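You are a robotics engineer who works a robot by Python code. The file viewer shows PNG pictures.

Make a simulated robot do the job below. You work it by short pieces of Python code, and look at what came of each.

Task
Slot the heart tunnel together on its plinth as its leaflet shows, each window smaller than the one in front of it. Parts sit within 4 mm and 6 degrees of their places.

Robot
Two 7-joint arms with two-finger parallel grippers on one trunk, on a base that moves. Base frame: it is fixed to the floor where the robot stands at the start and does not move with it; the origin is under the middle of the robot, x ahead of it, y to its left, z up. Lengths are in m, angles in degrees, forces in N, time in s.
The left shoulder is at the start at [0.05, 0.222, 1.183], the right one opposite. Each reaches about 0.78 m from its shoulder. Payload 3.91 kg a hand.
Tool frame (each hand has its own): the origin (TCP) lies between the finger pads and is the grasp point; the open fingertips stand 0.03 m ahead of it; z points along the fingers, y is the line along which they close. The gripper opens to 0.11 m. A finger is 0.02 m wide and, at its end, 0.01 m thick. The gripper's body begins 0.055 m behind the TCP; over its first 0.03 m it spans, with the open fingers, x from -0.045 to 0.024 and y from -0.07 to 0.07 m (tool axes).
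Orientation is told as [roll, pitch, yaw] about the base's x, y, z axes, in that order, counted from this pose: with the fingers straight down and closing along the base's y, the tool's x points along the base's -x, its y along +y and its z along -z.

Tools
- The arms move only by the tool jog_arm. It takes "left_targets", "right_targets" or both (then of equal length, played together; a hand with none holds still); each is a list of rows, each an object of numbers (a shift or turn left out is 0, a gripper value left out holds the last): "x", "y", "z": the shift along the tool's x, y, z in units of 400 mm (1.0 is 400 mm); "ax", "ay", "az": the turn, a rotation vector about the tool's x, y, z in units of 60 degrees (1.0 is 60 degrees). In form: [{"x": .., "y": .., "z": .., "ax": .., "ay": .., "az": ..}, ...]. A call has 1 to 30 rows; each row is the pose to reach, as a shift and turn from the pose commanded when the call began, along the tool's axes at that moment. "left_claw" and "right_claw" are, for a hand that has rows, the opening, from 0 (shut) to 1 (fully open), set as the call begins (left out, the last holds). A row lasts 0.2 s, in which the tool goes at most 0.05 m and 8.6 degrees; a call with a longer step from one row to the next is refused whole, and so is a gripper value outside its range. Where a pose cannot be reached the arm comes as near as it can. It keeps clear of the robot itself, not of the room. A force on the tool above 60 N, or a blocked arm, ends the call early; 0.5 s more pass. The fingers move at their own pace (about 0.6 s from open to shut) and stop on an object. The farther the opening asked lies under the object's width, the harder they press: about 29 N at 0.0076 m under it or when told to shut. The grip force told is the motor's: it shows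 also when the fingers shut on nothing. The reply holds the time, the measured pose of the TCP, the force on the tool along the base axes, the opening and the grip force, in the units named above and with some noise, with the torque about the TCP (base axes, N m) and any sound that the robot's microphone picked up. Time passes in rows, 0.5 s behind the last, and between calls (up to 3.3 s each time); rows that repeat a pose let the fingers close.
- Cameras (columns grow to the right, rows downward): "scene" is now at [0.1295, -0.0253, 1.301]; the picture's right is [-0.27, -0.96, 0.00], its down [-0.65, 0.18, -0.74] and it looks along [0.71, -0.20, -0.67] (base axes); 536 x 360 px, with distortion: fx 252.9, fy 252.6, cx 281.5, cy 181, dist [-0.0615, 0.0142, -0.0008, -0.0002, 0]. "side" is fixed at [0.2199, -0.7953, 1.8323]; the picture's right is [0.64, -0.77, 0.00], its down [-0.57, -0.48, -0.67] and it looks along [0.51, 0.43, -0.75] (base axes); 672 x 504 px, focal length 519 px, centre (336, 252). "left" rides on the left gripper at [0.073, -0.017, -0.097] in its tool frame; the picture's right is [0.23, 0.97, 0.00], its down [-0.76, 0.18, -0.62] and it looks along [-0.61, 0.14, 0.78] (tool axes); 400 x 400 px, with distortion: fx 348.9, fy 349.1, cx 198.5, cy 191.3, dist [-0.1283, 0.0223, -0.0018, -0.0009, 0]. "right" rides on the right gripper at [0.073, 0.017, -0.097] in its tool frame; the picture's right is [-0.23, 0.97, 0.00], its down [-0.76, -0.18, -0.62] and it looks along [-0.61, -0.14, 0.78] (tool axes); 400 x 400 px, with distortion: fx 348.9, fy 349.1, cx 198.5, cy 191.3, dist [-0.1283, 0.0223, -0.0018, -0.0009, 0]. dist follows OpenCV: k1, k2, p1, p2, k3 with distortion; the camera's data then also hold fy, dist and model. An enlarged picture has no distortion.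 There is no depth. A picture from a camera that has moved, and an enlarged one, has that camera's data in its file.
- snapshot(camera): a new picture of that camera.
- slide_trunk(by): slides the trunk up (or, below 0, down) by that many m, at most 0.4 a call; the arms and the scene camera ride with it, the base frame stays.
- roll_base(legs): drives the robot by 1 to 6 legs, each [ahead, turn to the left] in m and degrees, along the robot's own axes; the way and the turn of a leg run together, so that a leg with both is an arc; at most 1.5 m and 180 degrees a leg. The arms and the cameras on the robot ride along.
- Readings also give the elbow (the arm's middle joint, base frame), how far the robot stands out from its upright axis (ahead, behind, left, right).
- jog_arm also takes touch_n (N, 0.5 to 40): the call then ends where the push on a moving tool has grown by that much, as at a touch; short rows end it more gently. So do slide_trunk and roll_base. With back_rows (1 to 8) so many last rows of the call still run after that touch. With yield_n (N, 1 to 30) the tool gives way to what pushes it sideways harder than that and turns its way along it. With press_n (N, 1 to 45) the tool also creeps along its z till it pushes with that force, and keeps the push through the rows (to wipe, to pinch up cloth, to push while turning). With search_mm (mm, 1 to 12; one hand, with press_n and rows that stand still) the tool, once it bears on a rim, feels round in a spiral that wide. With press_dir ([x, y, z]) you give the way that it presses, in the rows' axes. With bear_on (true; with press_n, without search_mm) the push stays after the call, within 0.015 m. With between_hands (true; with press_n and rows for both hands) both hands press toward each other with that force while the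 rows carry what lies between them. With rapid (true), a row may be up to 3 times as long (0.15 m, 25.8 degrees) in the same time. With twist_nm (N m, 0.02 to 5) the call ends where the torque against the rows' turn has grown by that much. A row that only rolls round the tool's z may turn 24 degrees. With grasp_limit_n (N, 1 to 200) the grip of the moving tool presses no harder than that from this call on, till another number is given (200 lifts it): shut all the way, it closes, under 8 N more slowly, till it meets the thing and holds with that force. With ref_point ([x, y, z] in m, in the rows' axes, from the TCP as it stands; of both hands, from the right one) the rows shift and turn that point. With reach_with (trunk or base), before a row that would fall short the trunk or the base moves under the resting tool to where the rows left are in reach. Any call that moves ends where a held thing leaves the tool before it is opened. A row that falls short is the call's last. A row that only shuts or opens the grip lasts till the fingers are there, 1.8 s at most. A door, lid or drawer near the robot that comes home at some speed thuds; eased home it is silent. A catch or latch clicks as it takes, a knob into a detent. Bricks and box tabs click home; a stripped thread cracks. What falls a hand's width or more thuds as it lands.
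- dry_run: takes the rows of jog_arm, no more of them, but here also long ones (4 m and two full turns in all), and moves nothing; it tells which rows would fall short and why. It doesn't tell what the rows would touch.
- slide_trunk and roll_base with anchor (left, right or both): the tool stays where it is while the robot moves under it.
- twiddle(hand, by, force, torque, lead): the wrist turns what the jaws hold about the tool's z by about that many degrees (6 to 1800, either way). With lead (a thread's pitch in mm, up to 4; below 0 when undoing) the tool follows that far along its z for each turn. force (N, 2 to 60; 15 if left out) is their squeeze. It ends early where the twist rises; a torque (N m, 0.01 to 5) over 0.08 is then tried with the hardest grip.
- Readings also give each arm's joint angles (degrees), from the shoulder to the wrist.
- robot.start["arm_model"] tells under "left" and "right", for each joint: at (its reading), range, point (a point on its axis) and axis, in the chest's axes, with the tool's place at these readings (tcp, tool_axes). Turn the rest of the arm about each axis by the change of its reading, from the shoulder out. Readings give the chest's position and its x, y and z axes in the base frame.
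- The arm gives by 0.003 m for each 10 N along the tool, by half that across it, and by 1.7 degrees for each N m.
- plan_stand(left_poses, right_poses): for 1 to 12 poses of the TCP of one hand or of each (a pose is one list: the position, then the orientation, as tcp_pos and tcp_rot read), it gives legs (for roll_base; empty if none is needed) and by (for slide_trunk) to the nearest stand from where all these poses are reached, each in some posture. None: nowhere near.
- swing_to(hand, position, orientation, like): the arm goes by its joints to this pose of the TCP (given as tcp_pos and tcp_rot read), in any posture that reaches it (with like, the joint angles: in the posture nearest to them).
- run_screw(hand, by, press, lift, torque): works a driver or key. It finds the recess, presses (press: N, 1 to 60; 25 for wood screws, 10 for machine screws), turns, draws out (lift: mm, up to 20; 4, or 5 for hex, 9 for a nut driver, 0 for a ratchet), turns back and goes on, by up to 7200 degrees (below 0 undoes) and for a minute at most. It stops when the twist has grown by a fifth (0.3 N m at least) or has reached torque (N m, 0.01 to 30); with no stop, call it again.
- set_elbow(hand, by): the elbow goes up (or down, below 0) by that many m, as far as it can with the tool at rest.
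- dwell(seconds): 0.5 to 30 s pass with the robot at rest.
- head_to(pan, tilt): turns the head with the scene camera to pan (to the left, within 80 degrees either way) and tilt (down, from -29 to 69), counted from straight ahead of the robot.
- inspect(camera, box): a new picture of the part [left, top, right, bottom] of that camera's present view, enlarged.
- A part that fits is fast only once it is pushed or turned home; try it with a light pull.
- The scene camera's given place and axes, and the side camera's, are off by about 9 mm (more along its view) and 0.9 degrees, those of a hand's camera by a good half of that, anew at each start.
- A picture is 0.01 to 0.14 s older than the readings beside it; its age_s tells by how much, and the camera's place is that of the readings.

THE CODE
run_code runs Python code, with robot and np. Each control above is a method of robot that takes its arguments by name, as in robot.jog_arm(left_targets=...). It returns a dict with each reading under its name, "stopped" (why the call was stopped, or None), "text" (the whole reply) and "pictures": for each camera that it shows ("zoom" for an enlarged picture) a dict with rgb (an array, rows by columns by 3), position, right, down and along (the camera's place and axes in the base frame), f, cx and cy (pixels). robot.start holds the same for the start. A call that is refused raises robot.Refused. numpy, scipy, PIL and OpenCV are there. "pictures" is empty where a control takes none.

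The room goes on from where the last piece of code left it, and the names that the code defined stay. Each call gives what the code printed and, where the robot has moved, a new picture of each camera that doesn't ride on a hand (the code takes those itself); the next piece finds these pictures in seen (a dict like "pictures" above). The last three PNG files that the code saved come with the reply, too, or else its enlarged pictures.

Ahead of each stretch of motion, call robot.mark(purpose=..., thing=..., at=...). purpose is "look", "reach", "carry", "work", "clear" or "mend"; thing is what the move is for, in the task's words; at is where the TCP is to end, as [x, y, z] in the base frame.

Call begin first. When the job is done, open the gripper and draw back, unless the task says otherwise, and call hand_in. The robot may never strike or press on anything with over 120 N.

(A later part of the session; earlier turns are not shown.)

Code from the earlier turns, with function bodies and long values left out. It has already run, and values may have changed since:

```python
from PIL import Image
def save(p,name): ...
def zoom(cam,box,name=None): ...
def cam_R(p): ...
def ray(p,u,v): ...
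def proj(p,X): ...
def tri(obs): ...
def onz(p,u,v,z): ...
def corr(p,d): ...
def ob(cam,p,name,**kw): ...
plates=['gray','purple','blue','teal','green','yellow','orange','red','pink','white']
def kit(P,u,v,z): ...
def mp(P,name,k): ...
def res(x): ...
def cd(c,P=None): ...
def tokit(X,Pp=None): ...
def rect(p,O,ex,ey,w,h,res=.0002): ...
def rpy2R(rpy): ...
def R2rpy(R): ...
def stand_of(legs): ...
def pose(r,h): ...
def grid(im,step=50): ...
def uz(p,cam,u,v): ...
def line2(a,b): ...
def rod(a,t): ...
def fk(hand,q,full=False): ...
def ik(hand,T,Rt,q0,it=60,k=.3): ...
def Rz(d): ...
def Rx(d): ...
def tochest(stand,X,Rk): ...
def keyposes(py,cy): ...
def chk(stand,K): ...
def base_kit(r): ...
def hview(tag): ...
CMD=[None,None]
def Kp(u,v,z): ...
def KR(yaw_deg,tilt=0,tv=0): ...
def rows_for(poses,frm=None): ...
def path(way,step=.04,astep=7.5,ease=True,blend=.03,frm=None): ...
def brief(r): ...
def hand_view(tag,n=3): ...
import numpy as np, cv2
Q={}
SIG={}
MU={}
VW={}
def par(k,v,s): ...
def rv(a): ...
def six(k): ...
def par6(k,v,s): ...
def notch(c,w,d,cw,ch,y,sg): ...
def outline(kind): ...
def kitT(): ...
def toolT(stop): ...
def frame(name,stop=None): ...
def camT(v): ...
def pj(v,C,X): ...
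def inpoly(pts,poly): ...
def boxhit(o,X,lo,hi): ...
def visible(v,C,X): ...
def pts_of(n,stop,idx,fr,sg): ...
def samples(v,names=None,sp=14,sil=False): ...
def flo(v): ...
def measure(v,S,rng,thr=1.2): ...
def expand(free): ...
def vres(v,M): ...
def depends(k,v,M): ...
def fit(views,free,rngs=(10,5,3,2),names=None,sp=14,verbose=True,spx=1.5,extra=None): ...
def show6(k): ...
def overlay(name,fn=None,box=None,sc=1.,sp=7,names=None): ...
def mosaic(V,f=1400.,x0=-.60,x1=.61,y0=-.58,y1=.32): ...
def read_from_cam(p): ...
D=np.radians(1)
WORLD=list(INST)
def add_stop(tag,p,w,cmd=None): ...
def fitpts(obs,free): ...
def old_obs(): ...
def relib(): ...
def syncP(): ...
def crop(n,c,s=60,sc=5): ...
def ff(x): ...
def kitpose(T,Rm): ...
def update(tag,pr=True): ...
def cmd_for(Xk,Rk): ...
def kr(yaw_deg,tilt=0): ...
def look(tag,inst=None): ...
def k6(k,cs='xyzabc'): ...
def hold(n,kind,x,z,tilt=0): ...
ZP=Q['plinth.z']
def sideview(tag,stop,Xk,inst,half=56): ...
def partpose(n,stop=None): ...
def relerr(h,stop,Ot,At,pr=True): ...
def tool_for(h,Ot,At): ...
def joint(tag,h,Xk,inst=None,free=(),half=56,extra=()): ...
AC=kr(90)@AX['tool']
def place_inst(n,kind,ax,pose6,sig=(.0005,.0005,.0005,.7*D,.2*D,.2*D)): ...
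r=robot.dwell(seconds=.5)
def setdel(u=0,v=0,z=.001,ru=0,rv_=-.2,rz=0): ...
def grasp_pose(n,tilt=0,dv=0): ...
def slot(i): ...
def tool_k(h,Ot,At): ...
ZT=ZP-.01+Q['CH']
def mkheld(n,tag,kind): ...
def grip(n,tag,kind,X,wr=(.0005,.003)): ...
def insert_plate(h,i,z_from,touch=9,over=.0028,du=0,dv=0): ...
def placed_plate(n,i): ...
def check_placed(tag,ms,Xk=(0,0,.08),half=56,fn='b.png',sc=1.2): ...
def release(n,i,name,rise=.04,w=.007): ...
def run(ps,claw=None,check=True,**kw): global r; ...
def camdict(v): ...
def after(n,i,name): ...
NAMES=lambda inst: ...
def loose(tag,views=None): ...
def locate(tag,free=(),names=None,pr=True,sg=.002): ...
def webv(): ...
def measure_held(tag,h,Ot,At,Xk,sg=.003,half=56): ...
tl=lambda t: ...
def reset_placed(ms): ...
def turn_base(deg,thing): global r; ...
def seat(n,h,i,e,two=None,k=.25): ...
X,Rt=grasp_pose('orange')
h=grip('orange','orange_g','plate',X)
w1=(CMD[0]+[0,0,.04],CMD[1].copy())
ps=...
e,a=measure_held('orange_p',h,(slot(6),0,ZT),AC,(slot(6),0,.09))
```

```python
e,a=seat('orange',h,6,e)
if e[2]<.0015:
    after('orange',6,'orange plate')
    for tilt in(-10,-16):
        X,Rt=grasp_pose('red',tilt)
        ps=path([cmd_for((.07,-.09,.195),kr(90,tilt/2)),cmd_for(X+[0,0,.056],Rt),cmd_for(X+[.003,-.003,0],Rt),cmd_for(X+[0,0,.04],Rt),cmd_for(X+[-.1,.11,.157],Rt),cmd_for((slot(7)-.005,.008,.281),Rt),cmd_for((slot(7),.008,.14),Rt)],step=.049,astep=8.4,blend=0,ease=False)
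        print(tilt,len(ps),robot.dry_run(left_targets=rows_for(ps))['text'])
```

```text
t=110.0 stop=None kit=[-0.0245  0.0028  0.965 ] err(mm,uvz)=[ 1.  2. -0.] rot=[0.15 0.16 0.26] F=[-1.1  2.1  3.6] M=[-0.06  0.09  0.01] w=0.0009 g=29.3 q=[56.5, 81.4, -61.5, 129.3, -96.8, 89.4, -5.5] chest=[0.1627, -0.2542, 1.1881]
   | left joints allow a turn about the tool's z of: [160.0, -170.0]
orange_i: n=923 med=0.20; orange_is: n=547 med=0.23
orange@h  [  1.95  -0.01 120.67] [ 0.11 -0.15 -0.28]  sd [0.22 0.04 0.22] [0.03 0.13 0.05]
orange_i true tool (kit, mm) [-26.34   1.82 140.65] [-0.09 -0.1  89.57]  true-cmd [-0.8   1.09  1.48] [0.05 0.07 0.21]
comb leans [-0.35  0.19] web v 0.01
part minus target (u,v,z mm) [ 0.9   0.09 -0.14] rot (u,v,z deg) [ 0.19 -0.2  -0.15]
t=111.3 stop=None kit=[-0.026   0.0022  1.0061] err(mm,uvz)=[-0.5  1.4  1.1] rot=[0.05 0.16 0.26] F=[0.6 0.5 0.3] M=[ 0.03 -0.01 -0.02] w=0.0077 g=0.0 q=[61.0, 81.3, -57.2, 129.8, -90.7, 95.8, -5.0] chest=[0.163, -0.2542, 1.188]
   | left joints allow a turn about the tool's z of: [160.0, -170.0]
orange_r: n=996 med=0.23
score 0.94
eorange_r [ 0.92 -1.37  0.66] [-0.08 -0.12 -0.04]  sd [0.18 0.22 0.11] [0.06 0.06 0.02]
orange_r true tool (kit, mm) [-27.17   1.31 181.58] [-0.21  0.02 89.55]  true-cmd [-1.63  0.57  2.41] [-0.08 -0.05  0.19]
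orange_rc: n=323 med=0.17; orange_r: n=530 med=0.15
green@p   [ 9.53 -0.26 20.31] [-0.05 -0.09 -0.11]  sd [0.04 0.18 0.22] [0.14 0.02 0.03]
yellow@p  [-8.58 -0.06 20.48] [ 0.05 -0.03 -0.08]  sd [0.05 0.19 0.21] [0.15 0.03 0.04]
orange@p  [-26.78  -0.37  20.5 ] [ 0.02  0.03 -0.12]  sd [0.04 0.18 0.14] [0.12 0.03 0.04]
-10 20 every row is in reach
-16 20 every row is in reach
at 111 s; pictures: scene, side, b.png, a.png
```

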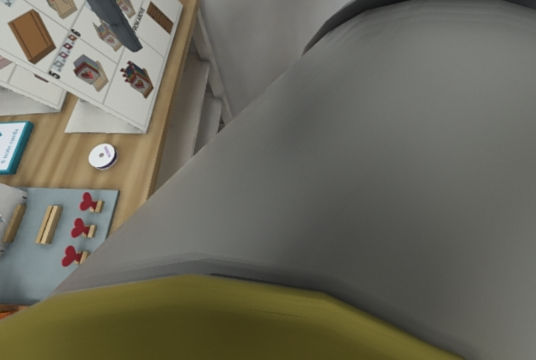

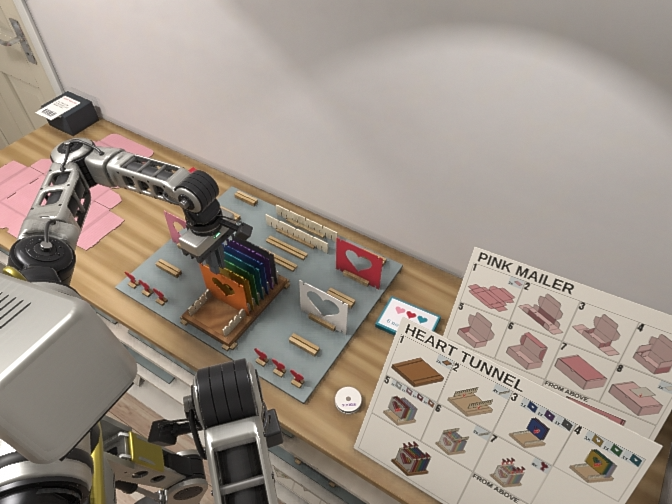

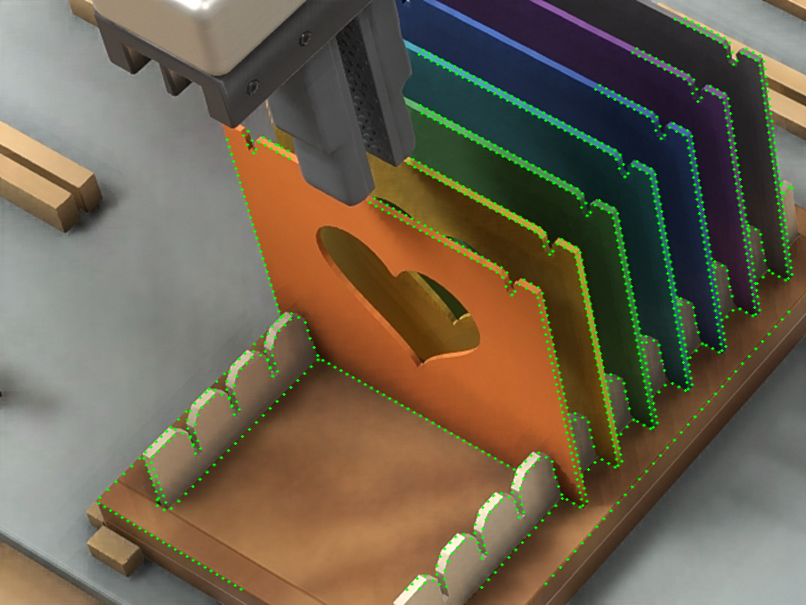

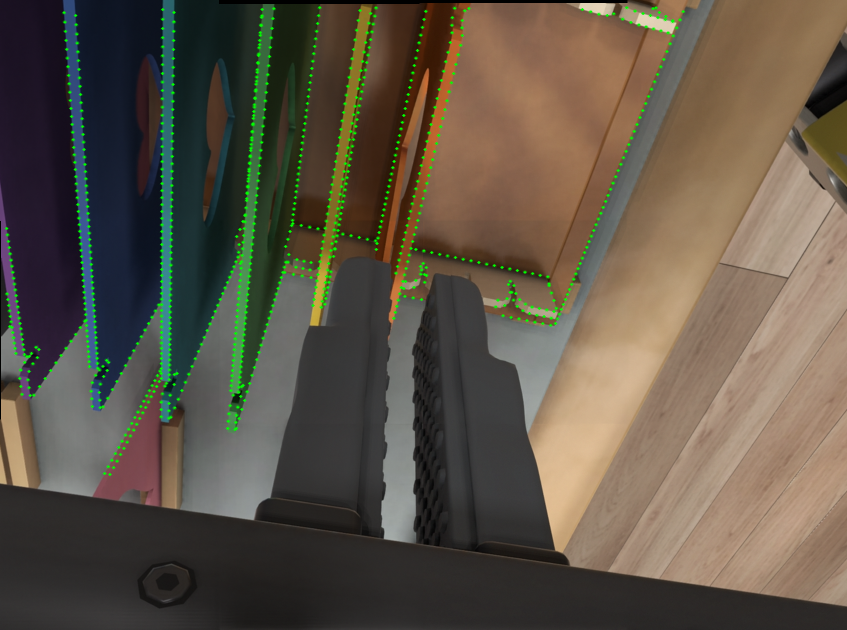

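```python
X,Rt=grasp_pose('red',-12); X[0]+=.0002; setdel(.001,-.001,.0005,0,-.1,.1)
robot.mark(purpose='reach',thing='red plate',at=list(cmd_for(X,Rt)[0]))
run(path([cmd_for((.07,-.09,.195),kr(90,-6)),cmd_for(X+[0,0,.056],Rt),cmd_for(X,Rt)],step=.035,blend=.03),claw=.026)
look('red_g'); locate('red_g',['red'],sg=.003); overlay('red_g','c.png',sc=.4)
h=grip('red','red_g','plate',X)
robot.mark(purpose='carry',thing='red plate',at=list(tool_for(h,(slot(7),0,ZP),AC)[0]))
w1=(CMD[0]+[0,0,.04],CMD[1].copy()); setdel(-.001,.0005,.0,0,0,.25)
ps=path([w1,tool_for(h,(.195,-.18,.125),AC),tool_for(h,(.12,-.10,.157),AC),tool_for(h,(slot(7)-.003,0,.158),AC),tool_for(h,(slot(7),0,ZT+.004),AC)],step=.032,blend=.025)
print(len(ps)); run(ps)
e,a=measure_held('red_p',h,(slot(7),0,ZT),AC,(slot(7),0,.09)); overlay('red_p','a.png',sc=.5); overlay('red_ps','b.png',sc=1.2)
```

```text
t=114.1 stop=None kit=[ 0.2151 -0.199   0.946 ] err(mm,uvz)=[-0.3  1.1 -3. ] rot=[ 0.1  -0.1   0.32] F=[-0.6  0.1  0.1] M=[-0.02  0.    0.03] w=0.0258 g=0.0 q=[77.3, 26.4, -64.0, 32.8, -104.2, 83.1, -48.5] chest=[0.1643, -0.2555, 1.1866]
   | left joints allow a turn about the tool's z of: [120.0, -220.0]
red_g: n=224 med=0.18
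score 0.85
ered_g    [ 3.01 -0.26  2.65] [ 0.05 -0.12  0.1 ]  sd [0.3  0.19 0.7 ] [0.09 0.12 0.06]
red       [ 215.77 -207.24    0.  ] [0.   1.8  0.14]  sd [0.19 0.17 0.  ] [0.   0.13 0.06]
red_g true tool (kit, mm) [ 218.09 -200.58  124.01] [-0.2  11.88 90.25]  true-cmd [ 2.74 -0.5   0.85] [ 0.13 -0.3   0.39]
t=114.9 stop=None kit=[ 0.2141 -0.1996  0.9478] err(mm,uvz)=[ 0.2  0.4 -1.2] rot=[ 0.1  -0.    0.29] F=[-0.4 -0.  -0.4] M=[ 0.01  0.04 -0.04] w=0.0012 g=28.7 q=[77.2, 26.9, -64.0, 33.9, -104.1, 83.4, -47.9] chest=[0.1643, -0.2555, 1.1866]
   | left joints allow a turn about the tool's z of: [120.0, -220.0]
held at [-19.    0.5 122.7] -11.87
19
t=119.1 stop=None kit=[-0.0438  0.0049  1.0003] err(mm,uvz)=[ 0.2 -1.3  0. ] rot=[-0.03 -0.06  0.18] F=[ 0.6  0.  -1. ] M=[-0.02  0.01  0.01] w=0.0012 g=28.7 q=[59.6, 93.9, -60.7, 136.0, -87.5, 76.1, -9.8] chest=[0.1643, -0.2556, 1.1866]
   | left joints allow a turn about the tool's z of: [160.0, -180.0]
red_p: n=1098 med=0.22; red_ps: n=677 med=0.23
red@h     [-18.69   0.66 123.67] [ 0.    0.1  -0.21]  sd [0.23 0.04 0.28] [0.03 0.14 0.05]
red_p true tool (kit, mm) [-44.72   5.57 175.78] [-0.26 11.8  89.62]  true-cmd [-0.64 -0.59  1.32] [ 0.07 -0.22  0.12]
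comb leans [-0.4   0.01] web v 0.02
part minus target (u,v,z mm) [ 0.36 -1.43  4.45] rot (u,v,z deg) [-0.03 -0.22 -0.12]
at 119 s; pictures: scene, side, c.png, a.png, b.png
```

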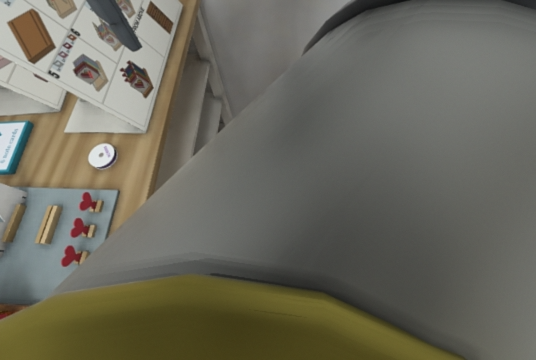

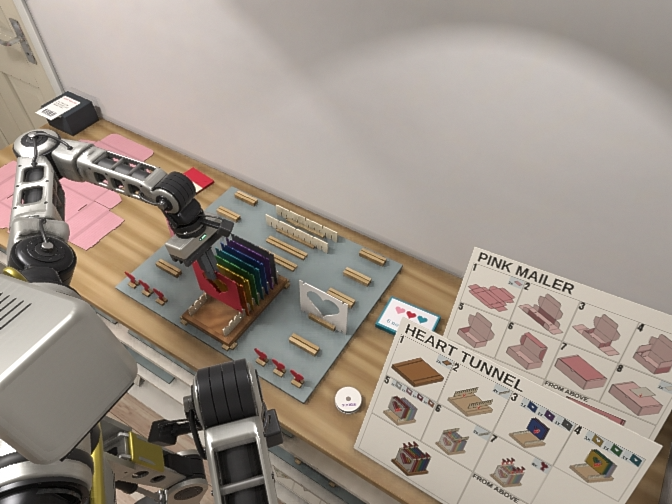

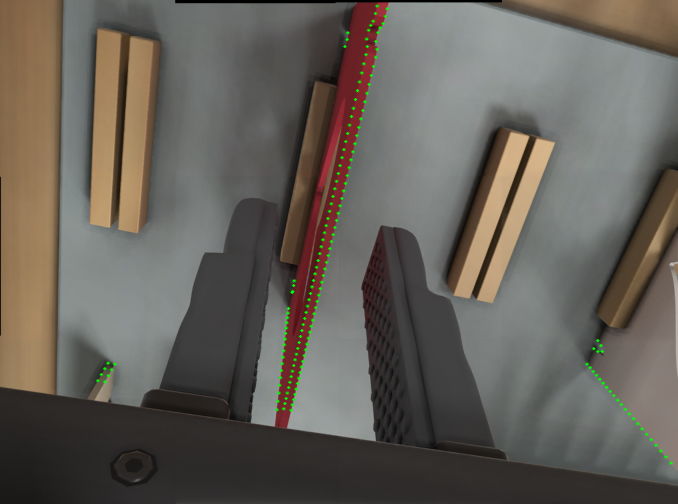

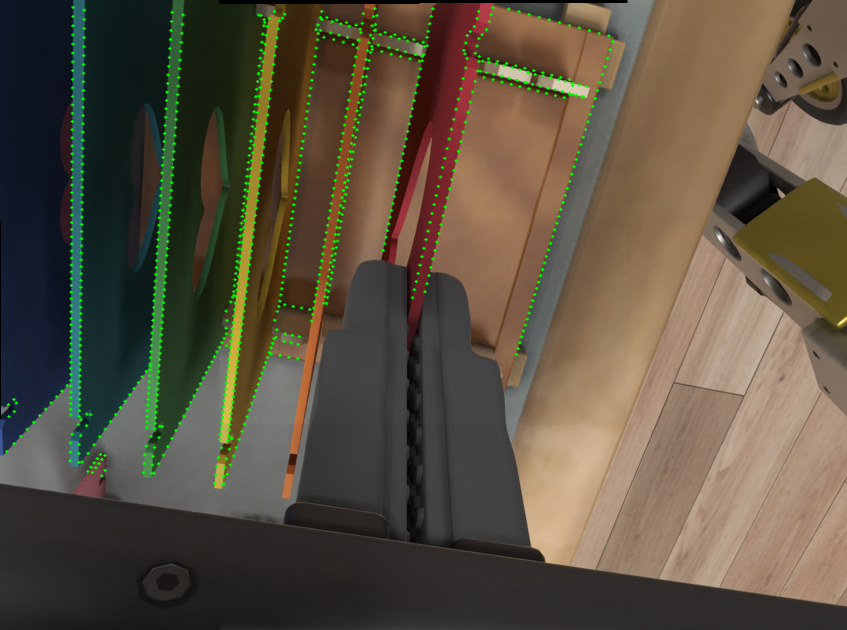

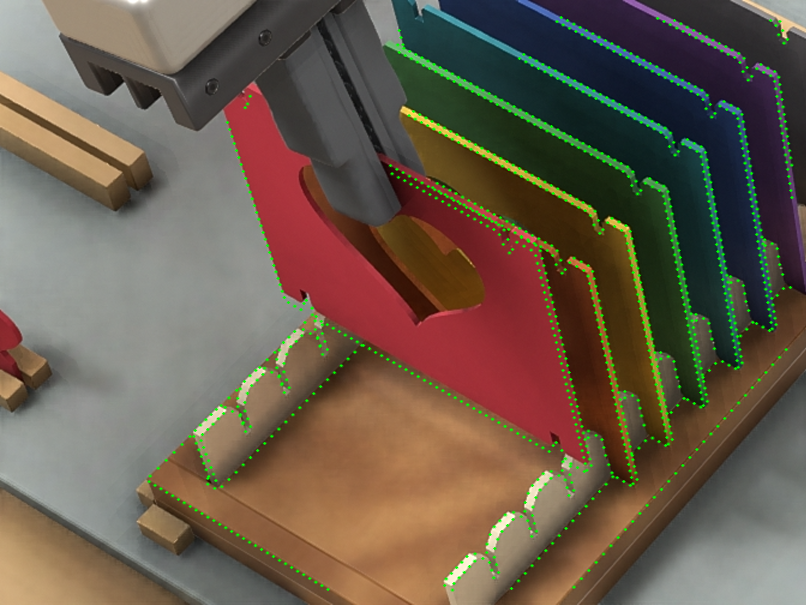

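```python
def refit_held(tag,h,Ot,At):
    for c,s_ in zip('xzb',(.002,.002,.7*D)): SIG[h+'.'+c]=s_
    s=coarse([tag,tag+'s'],k6(h),[.0015,.0003,.002,.15*D,.6*D,.15*D],[h],Rg=50)
    fit([tag,tag+'s'],['e'+tag,h]+VW[tag]['loose'],rngs=(3,2,2),names=NAMES(WORLD+[h]),sp=10); show6(h); update(tag)
    print('score',round(s,2),'comb leans',np.degrees([Q['L1@p.a'],Q['L2@p.a']]).round(2),'web v',round(webv()*1000,2))
    return relerr(h,tag,np.array(Ot,float),At)
def measure_held(tag,h,Ot,At,Xk,sg=.003,half=56):
    look(tag,WORLD+[h]); locate(tag,[h],sg=sg,pr=False); sideview(tag+'s',tag,Xk,WORLD+[h],half); return refit_held(tag,h,Ot,At)
e,a=refit_held('red_p',h,(slot(7),0,ZT),AC); overlay('red_p','a.png',sc=.6); overlay('red_ps','b.png',sc=1.5)
```

```text
red_p: n=1098 med=0.23; red_ps: n=688 med=0.23
red@h     [-18.29   0.43 120.21] [-0.1   0.08 -0.23]  sd [0.22 0.04 0.23] [0.03 0.14 0.05]
red_p true tool (kit, mm) [-44.74   5.63 175.8 ] [-0.27 11.83 89.61]  true-cmd [-0.67 -0.52  1.34] [ 0.05 -0.23  0.12]
score 0.86 comb leans [-0.41 -0.  ] web v 0.03
part minus target (u,v,z mm) [ 0.59 -1.11  7.95] rot (u,v,z deg) [-0.03 -0.12 -0.12]
at 119 s; pictures: a.png, b.png
```

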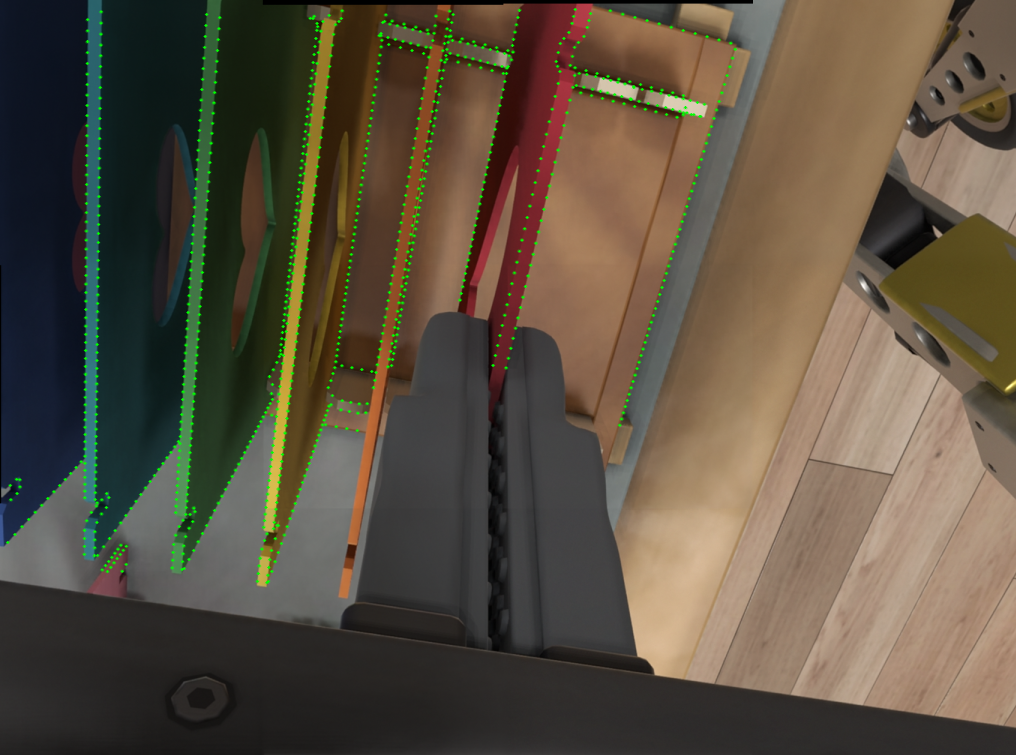

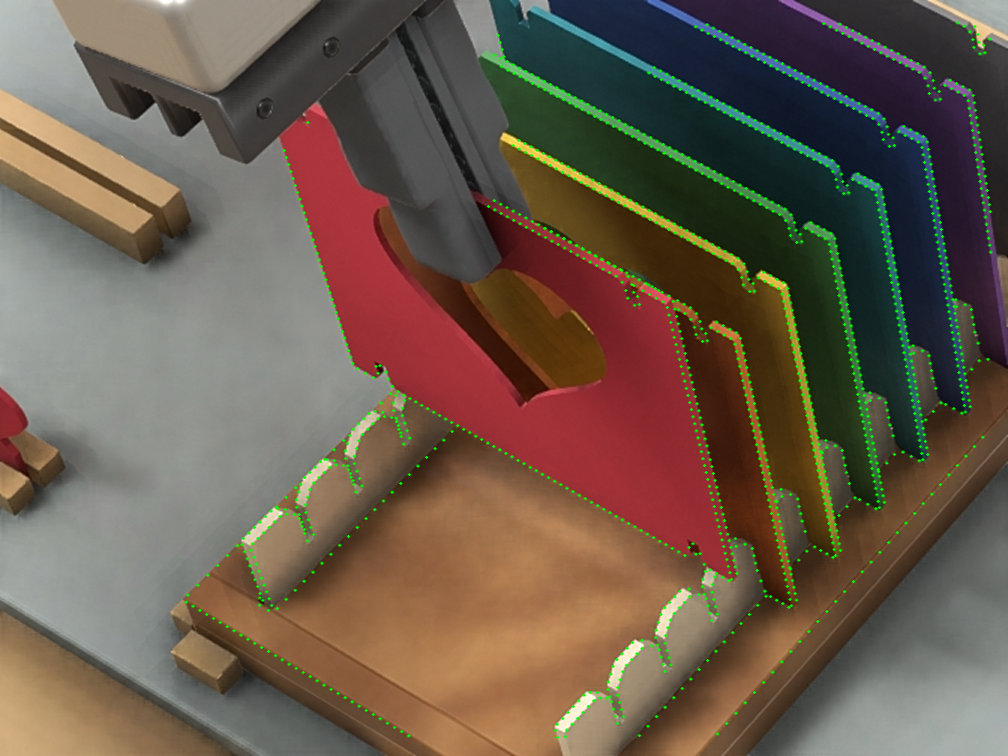

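```python
for c in 'xzb': MU[h+'.'+c]=Q[h+'.'+c]
e,a=seat('red',h,7,e)
if e[2]<.0015: after('red',7,'red plate')
```

```text
t=121.0 stop=stopped in row 7 (left hand): the force on the tool changed by as much as was asked; the commanded pose now lies on the row's line, as far along as the tool got kit=[-0.044   0.0084  0.9741] err(mm,uvz)=[0.2 1.5 0. ] rot=[-0.06 -0.28  0.08] F=[0.7 0.9 1. ] M=[ 0.04 -0.02 -0.02] w=0.0012 g=29.0 q=[56.1, 94.4, -63.6, 136.2, -91.9, 71.3, -9.8] chest=[0.1641, -0.2556, 1.1865]
   | left joints allow a turn about the tool's z of: [160.0, -180.0] / stopped in row 7 (left hand): the force on the tool changed by as much as was asked; the commanded pose now lies on the row's line, as far along as the tool got
red_i: n=789 med=0.23; red_is: n=537 med=0.99
red@h     [-22.47   0.65 123.69] [ 0.11  0.08 -0.28]  sd [0.29 0.05 0.34] [0.03 0.22 0.06]
red_i true tool (kit, mm) [-43.96   8.84 149.93] [-0.71 11.83 89.52]  true-cmd [0.31 1.9  1.67] [ 0.01 -0.78 -0.01]
score 0.83 comb leans [-0.78 -0.05] web v 0.13
part minus target (u,v,z mm) [2.13 5.46 4.14] rot (u,v,z deg) [-0.03 -0.74 -0.03]
at 121 s; pictures: scene, side, 991_zoom.png, 992_zoom.png, 993_zoom.png
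```

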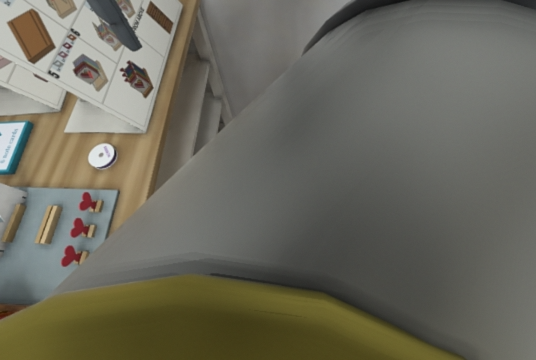

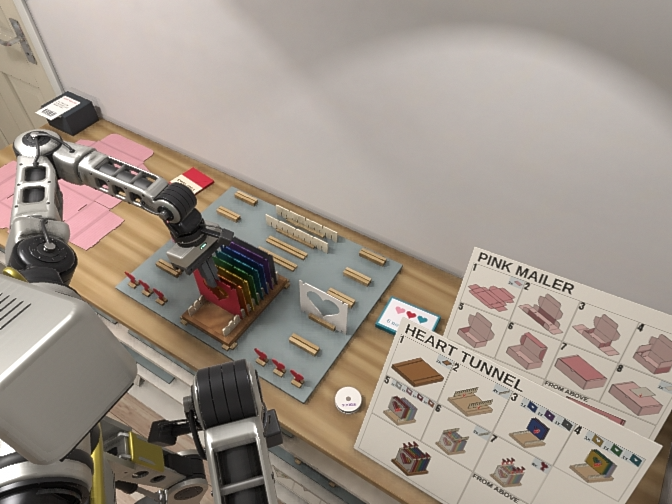

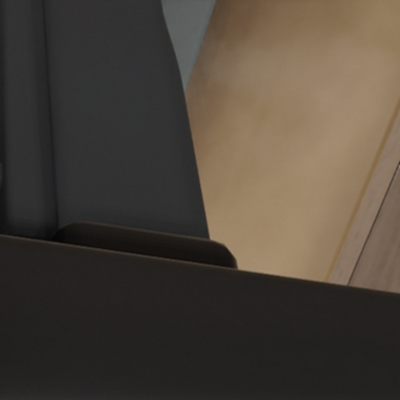

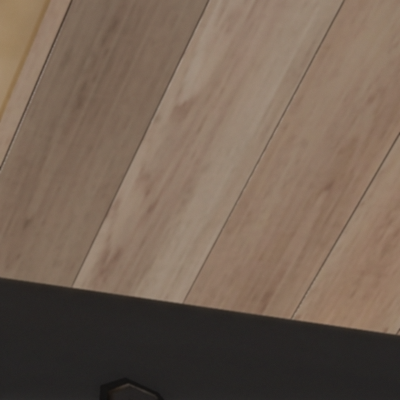

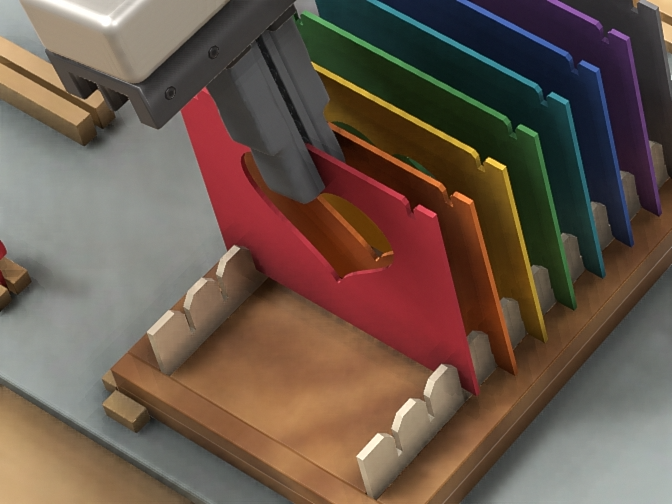

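```python
for c,v in zip('xyzabc',[-.01829,.00043,.12021,-.1*D,.08*D,-.23*D]): Q[h+'.'+c]=v
overlay('red_is','c.png',sc=1.5)
fit(['red_i','red_is'],['ered_i',h]+VW['red_i']['loose'],rngs=(6,4,3,2),names=NAMES(WORLD+[h]),sp=10); show6(h); update('red_i'); e,a=relerr(h,'red_i',np.array([slot(7),0,ZP]),AC)
for m in WORLD:
    if m.endswith('@p'): show6(m)
overlay('red_i','a.png',sc=.6); overlay('red_is','b.png',sc=1.5)
```

```text
red_i: n=807 med=0.24; red_is: n=521 med=0.85
red@h     [-19.27   0.35 120.17] [-0.03 -0.39 -0.23]  sd [0.33 0.05 0.37] [0.03 0.2  0.05]
red_i true tool (kit, mm) [-44.29   8.92 149.98] [-0.84 11.87 89.48]  true-cmd [-0.01  1.99  1.72] [-0.03 -0.91 -0.02]
part minus target (u,v,z mm) [2.32 3.05 8.3 ] rot (u,v,z deg) [ 0.39 -0.75 -0.12]
L1@p      [ 0.59 51.48 10.  ] [-0.82 -0.    0.02]  sd [0.08 0.19 0.15] [0.36 0.09 0.05]
L2@p      [  0.41 -51.46  10.27] [-0.04  0.04 -0.  ]  sd [0.09 0.16 0.12] [0.28 0.08 0.03]
gray@p    [82.12 -0.49 20.32] [0.   0.08 0.  ]  sd [0.09 0.18 0.29] [0.13 0.04 0.05]
purple@p  [64.19 -0.37 20.3 ] [ 0.02 -0.11 -0.01]  sd [0.07 0.16 0.25] [0.1  0.04 0.04]
blue@p    [46.24 -0.01 20.26] [ 0.03 -0.2  -0.07]  sd [0.04 0.12 0.21] [0.14 0.05 0.03]
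teal@p    [27.84  0.39 20.02] [-0.08 -0.68 -0.02]  sd [0.04 0.15 0.22] [0.13 0.04 0.03]
green@p   [ 9.53  0.37 20.31] [-0.05 -0.7  -0.11]  sd [0.04 0.17 0.22] [0.14 0.04 0.03]
yellow@p  [-8.58  0.36 20.48] [ 0.05 -0.79 -0.08]  sd [0.05 0.21 0.21] [0.15 0.05 0.04]
orange@p  [-26.78   0.34  20.5 ] [ 0.02 -0.86 -0.12]  sd [0.04 0.22 0.14] [0.12 0.05 0.04]
at 121 s; pictures: c.png, a.png, b.png
```

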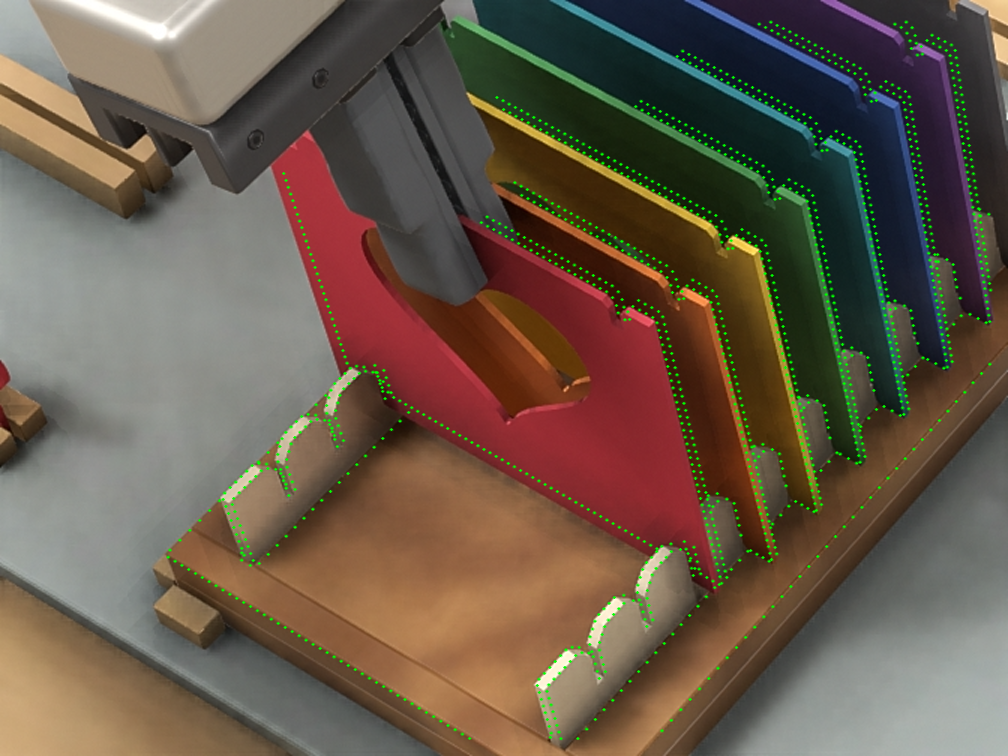

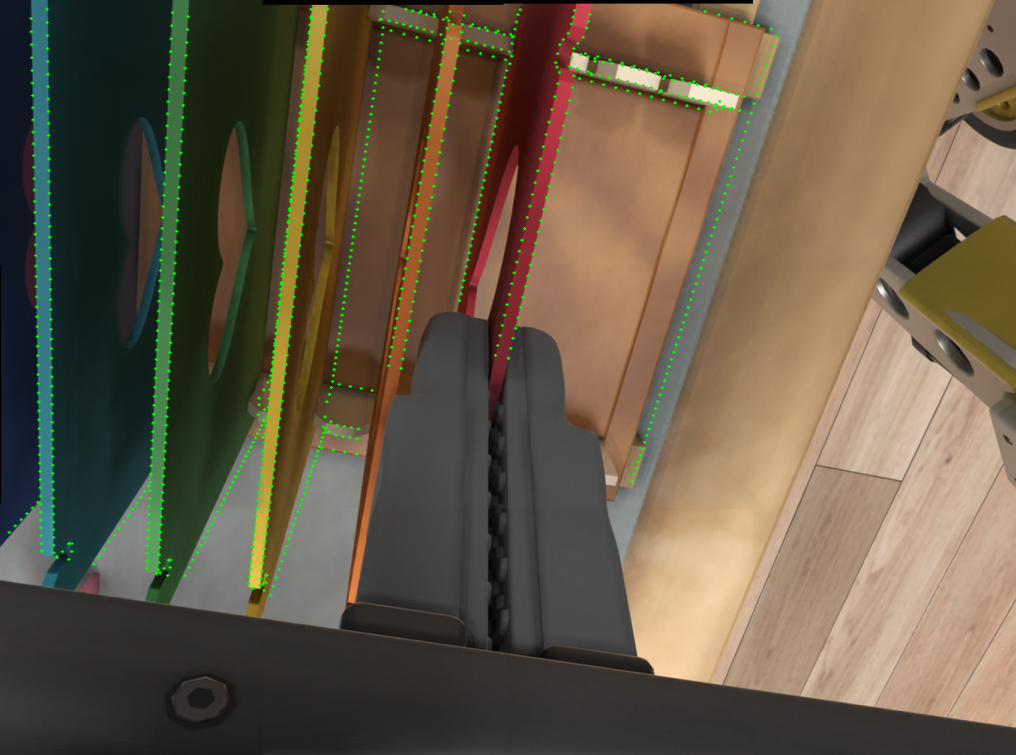

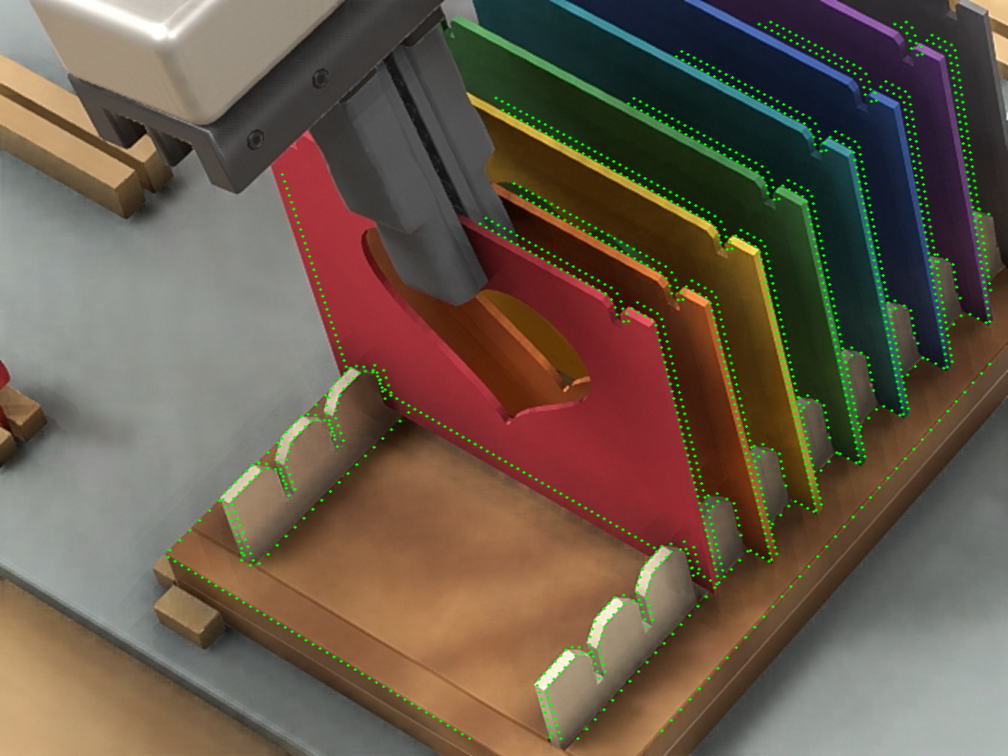

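```python
z1=zoom('side',[170,220,310,360],'a.png')
VW['chk']=dict(cam='side',stop='red_i',img=z1,inst=WORLD+[h]); overlay('chk','b.png',sc=1.8)
save(VW['red_i']['img'],'c.png')
print(r['text'])
```

```text
clock: 121.0
left_tcp_pos: [0.5799, -0.1363, 0.9741]
left_tcp_rot: [-0.2, 11.9, 97.7]
left_contact_force: [0.6, 1.0, 1.0]
left_torque: [0.04, -0.01, -0.02]
left_gripper_width: 0.0012
left_grip_force: 29.0
left_joint angles: [56.1, 94.4, -63.6, 136.2, -91.9, 71.3, -9.8]
left_elbow: [0.4706, 0.17, 1.1983]
right_tcp_pos: [0.3343, -0.5508, 1.1471]
right_tcp_rot: [-0.1, -0.2, -30.2]
right_contact_force: [-0.3, -0.5, -0.5]
right_torque: [-0.01, 0.02, 0.0]
right_gripper_width: 0.11
right_grip_force: 0.0
right_joint angles: [96.7, 47.9, -62.2, 127.8, -65.0, 112.3, -94.0]
right_elbow: [0.1702, -0.7587, 1.2192]
left joints allow a turn about the tool's z of: [160.0, -180.0]
trunk travel left (down, up): [-0.429, 0.054]
robot x, y, heading: [0.1643, -0.2542, -30.1]
stands out: [0.367, 0.293, 0.584, 0.5]
chest position: [0.1641, -0.2556, 1.1865]
chest axes: [[0.8642, -0.5032, 0.0001], [0.5032, 0.8642, 0.0001], [-0.0002, -0.0001, 1.0]]
head pan, tilt: [-50.0, 68.8]
stopped in row 7 (left hand): the force on the tool changed by as much as was asked; the commanded pose now lies on the row's line, as far along as the tool got
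at 121 s; pictures: a.png, b.png, c.png
```

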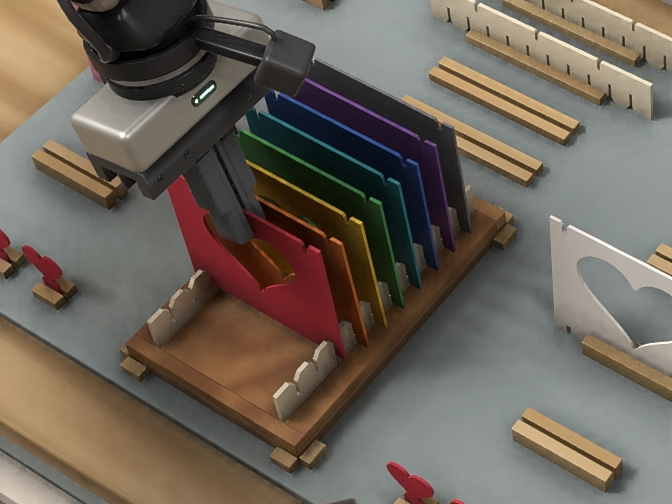

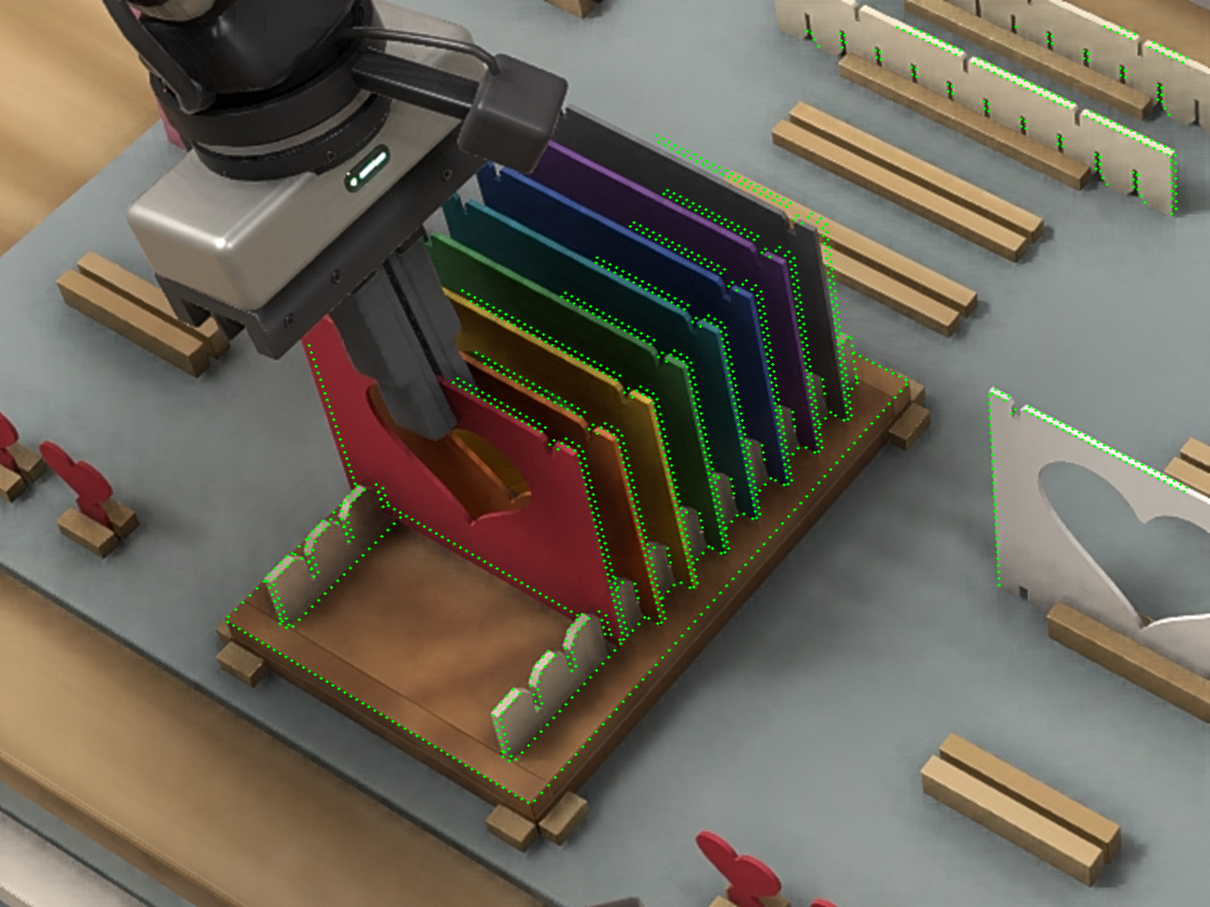

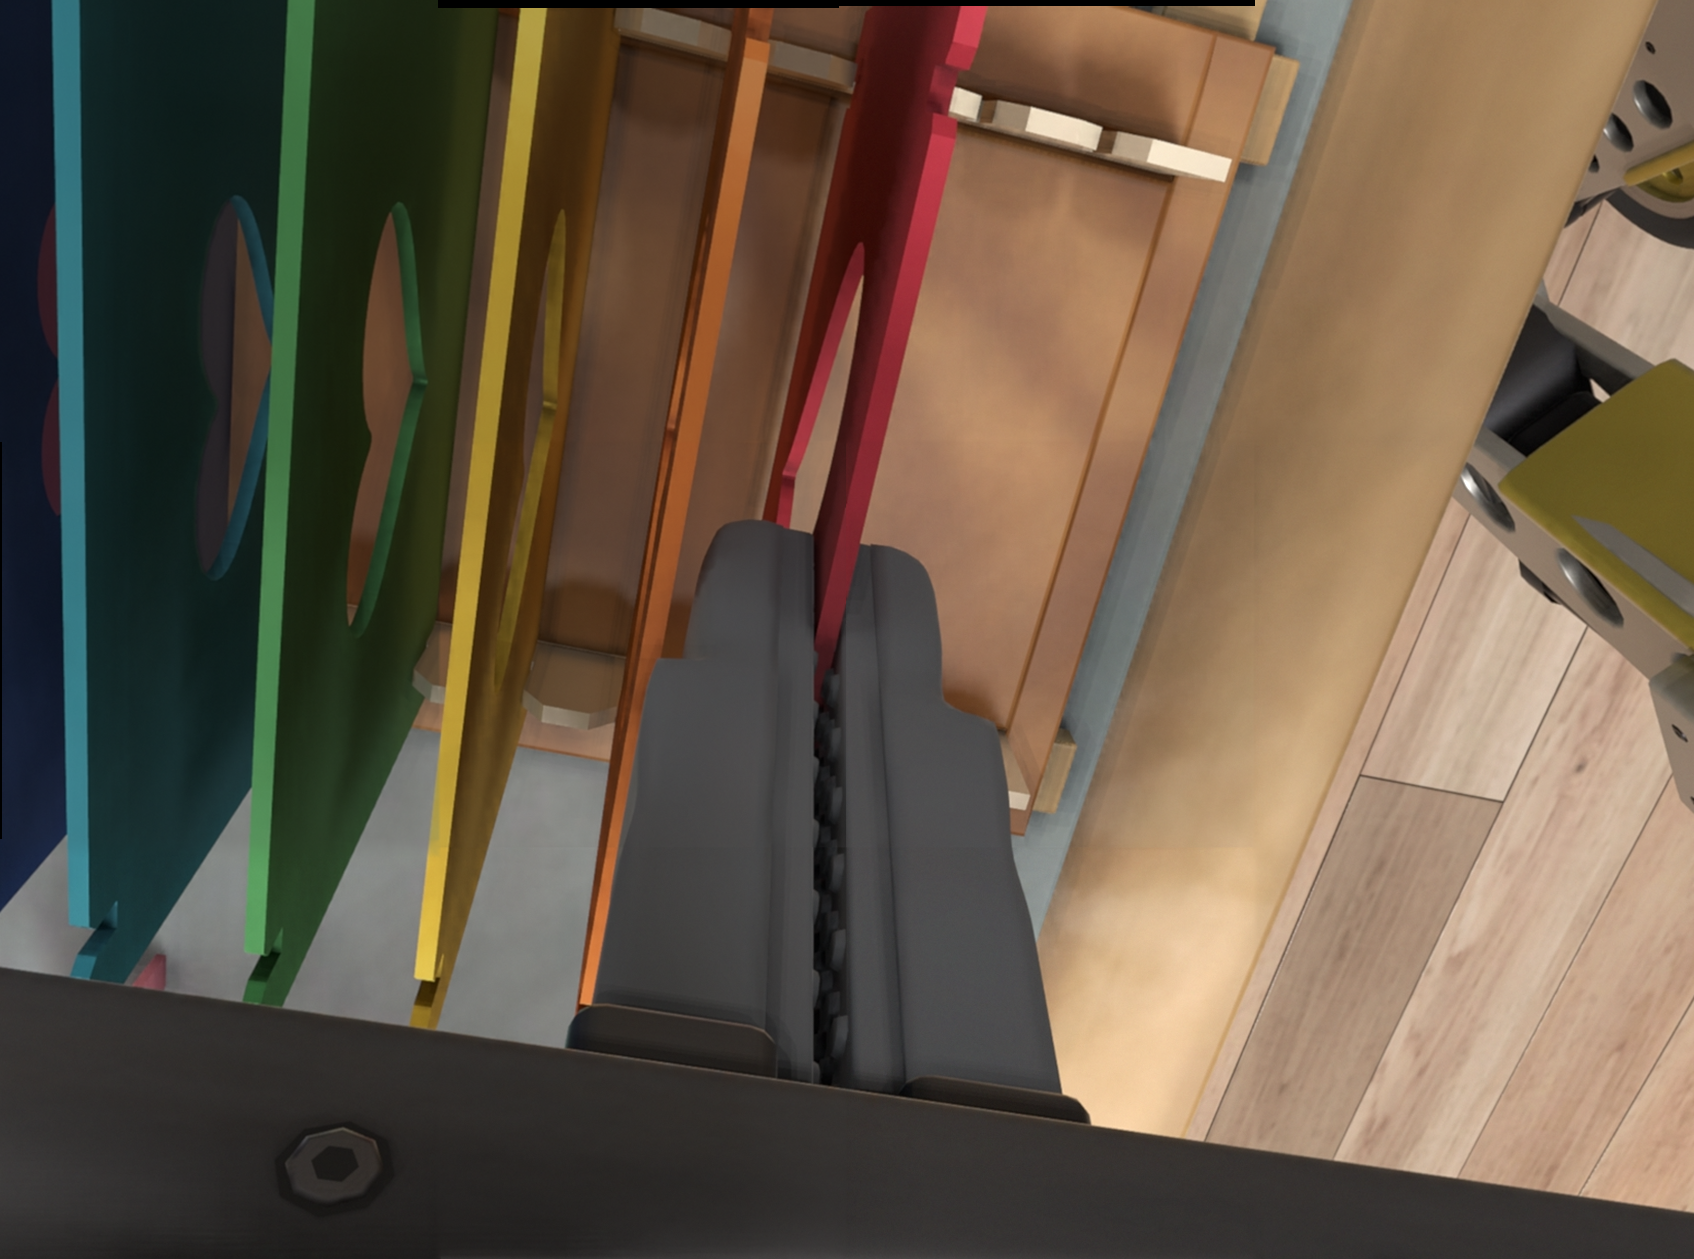

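```python
sideview('now','red_i',(slot(7),0,.09),WORLD+[h])
A_=np.asarray(VW['red_ps']['img']['rgb']); B_=np.asarray(VW['now']['img']['rgb'])
Image.fromarray(np.hstack([A_,B_])).save('a.png'); Image.fromarray(cv2.resize(((A_.astype(int)+B_)//2).astype(np.uint8),None,fx=1.8,fy=1.8)).save('b.png')
pp=[k+'@p' for k in plates[:7]]
for m in pp: Q[m+'.b']=-3*D; Q[m+'.y']=0
for m in pp: SIG[m+'.b']=3*D; print(m,coarse(['chk'],[m+'.b'],[2*D],[m],Rg=45,N=300),np.degrees(Q[m+'.b']))
overlay('chk','c.png',sc=1.8)
```

```text
gray@p 0.9895667066745937 -2.2939473507352357
purple@p 0.9799382219342031 -2.440455255000732
blue@p 0.9731196228573286 -2.083776518434552
teal@p 0.9874729502843989 -2.319595411705262
green@p 0.9825018426294382 -1.944437861309533
yellow@p 0.989730706758661 -2.1175354528495993
orange@p 0.9779350181270249 -2.142758089187256
at 121 s; pictures: a.png, b.png, c.png
```

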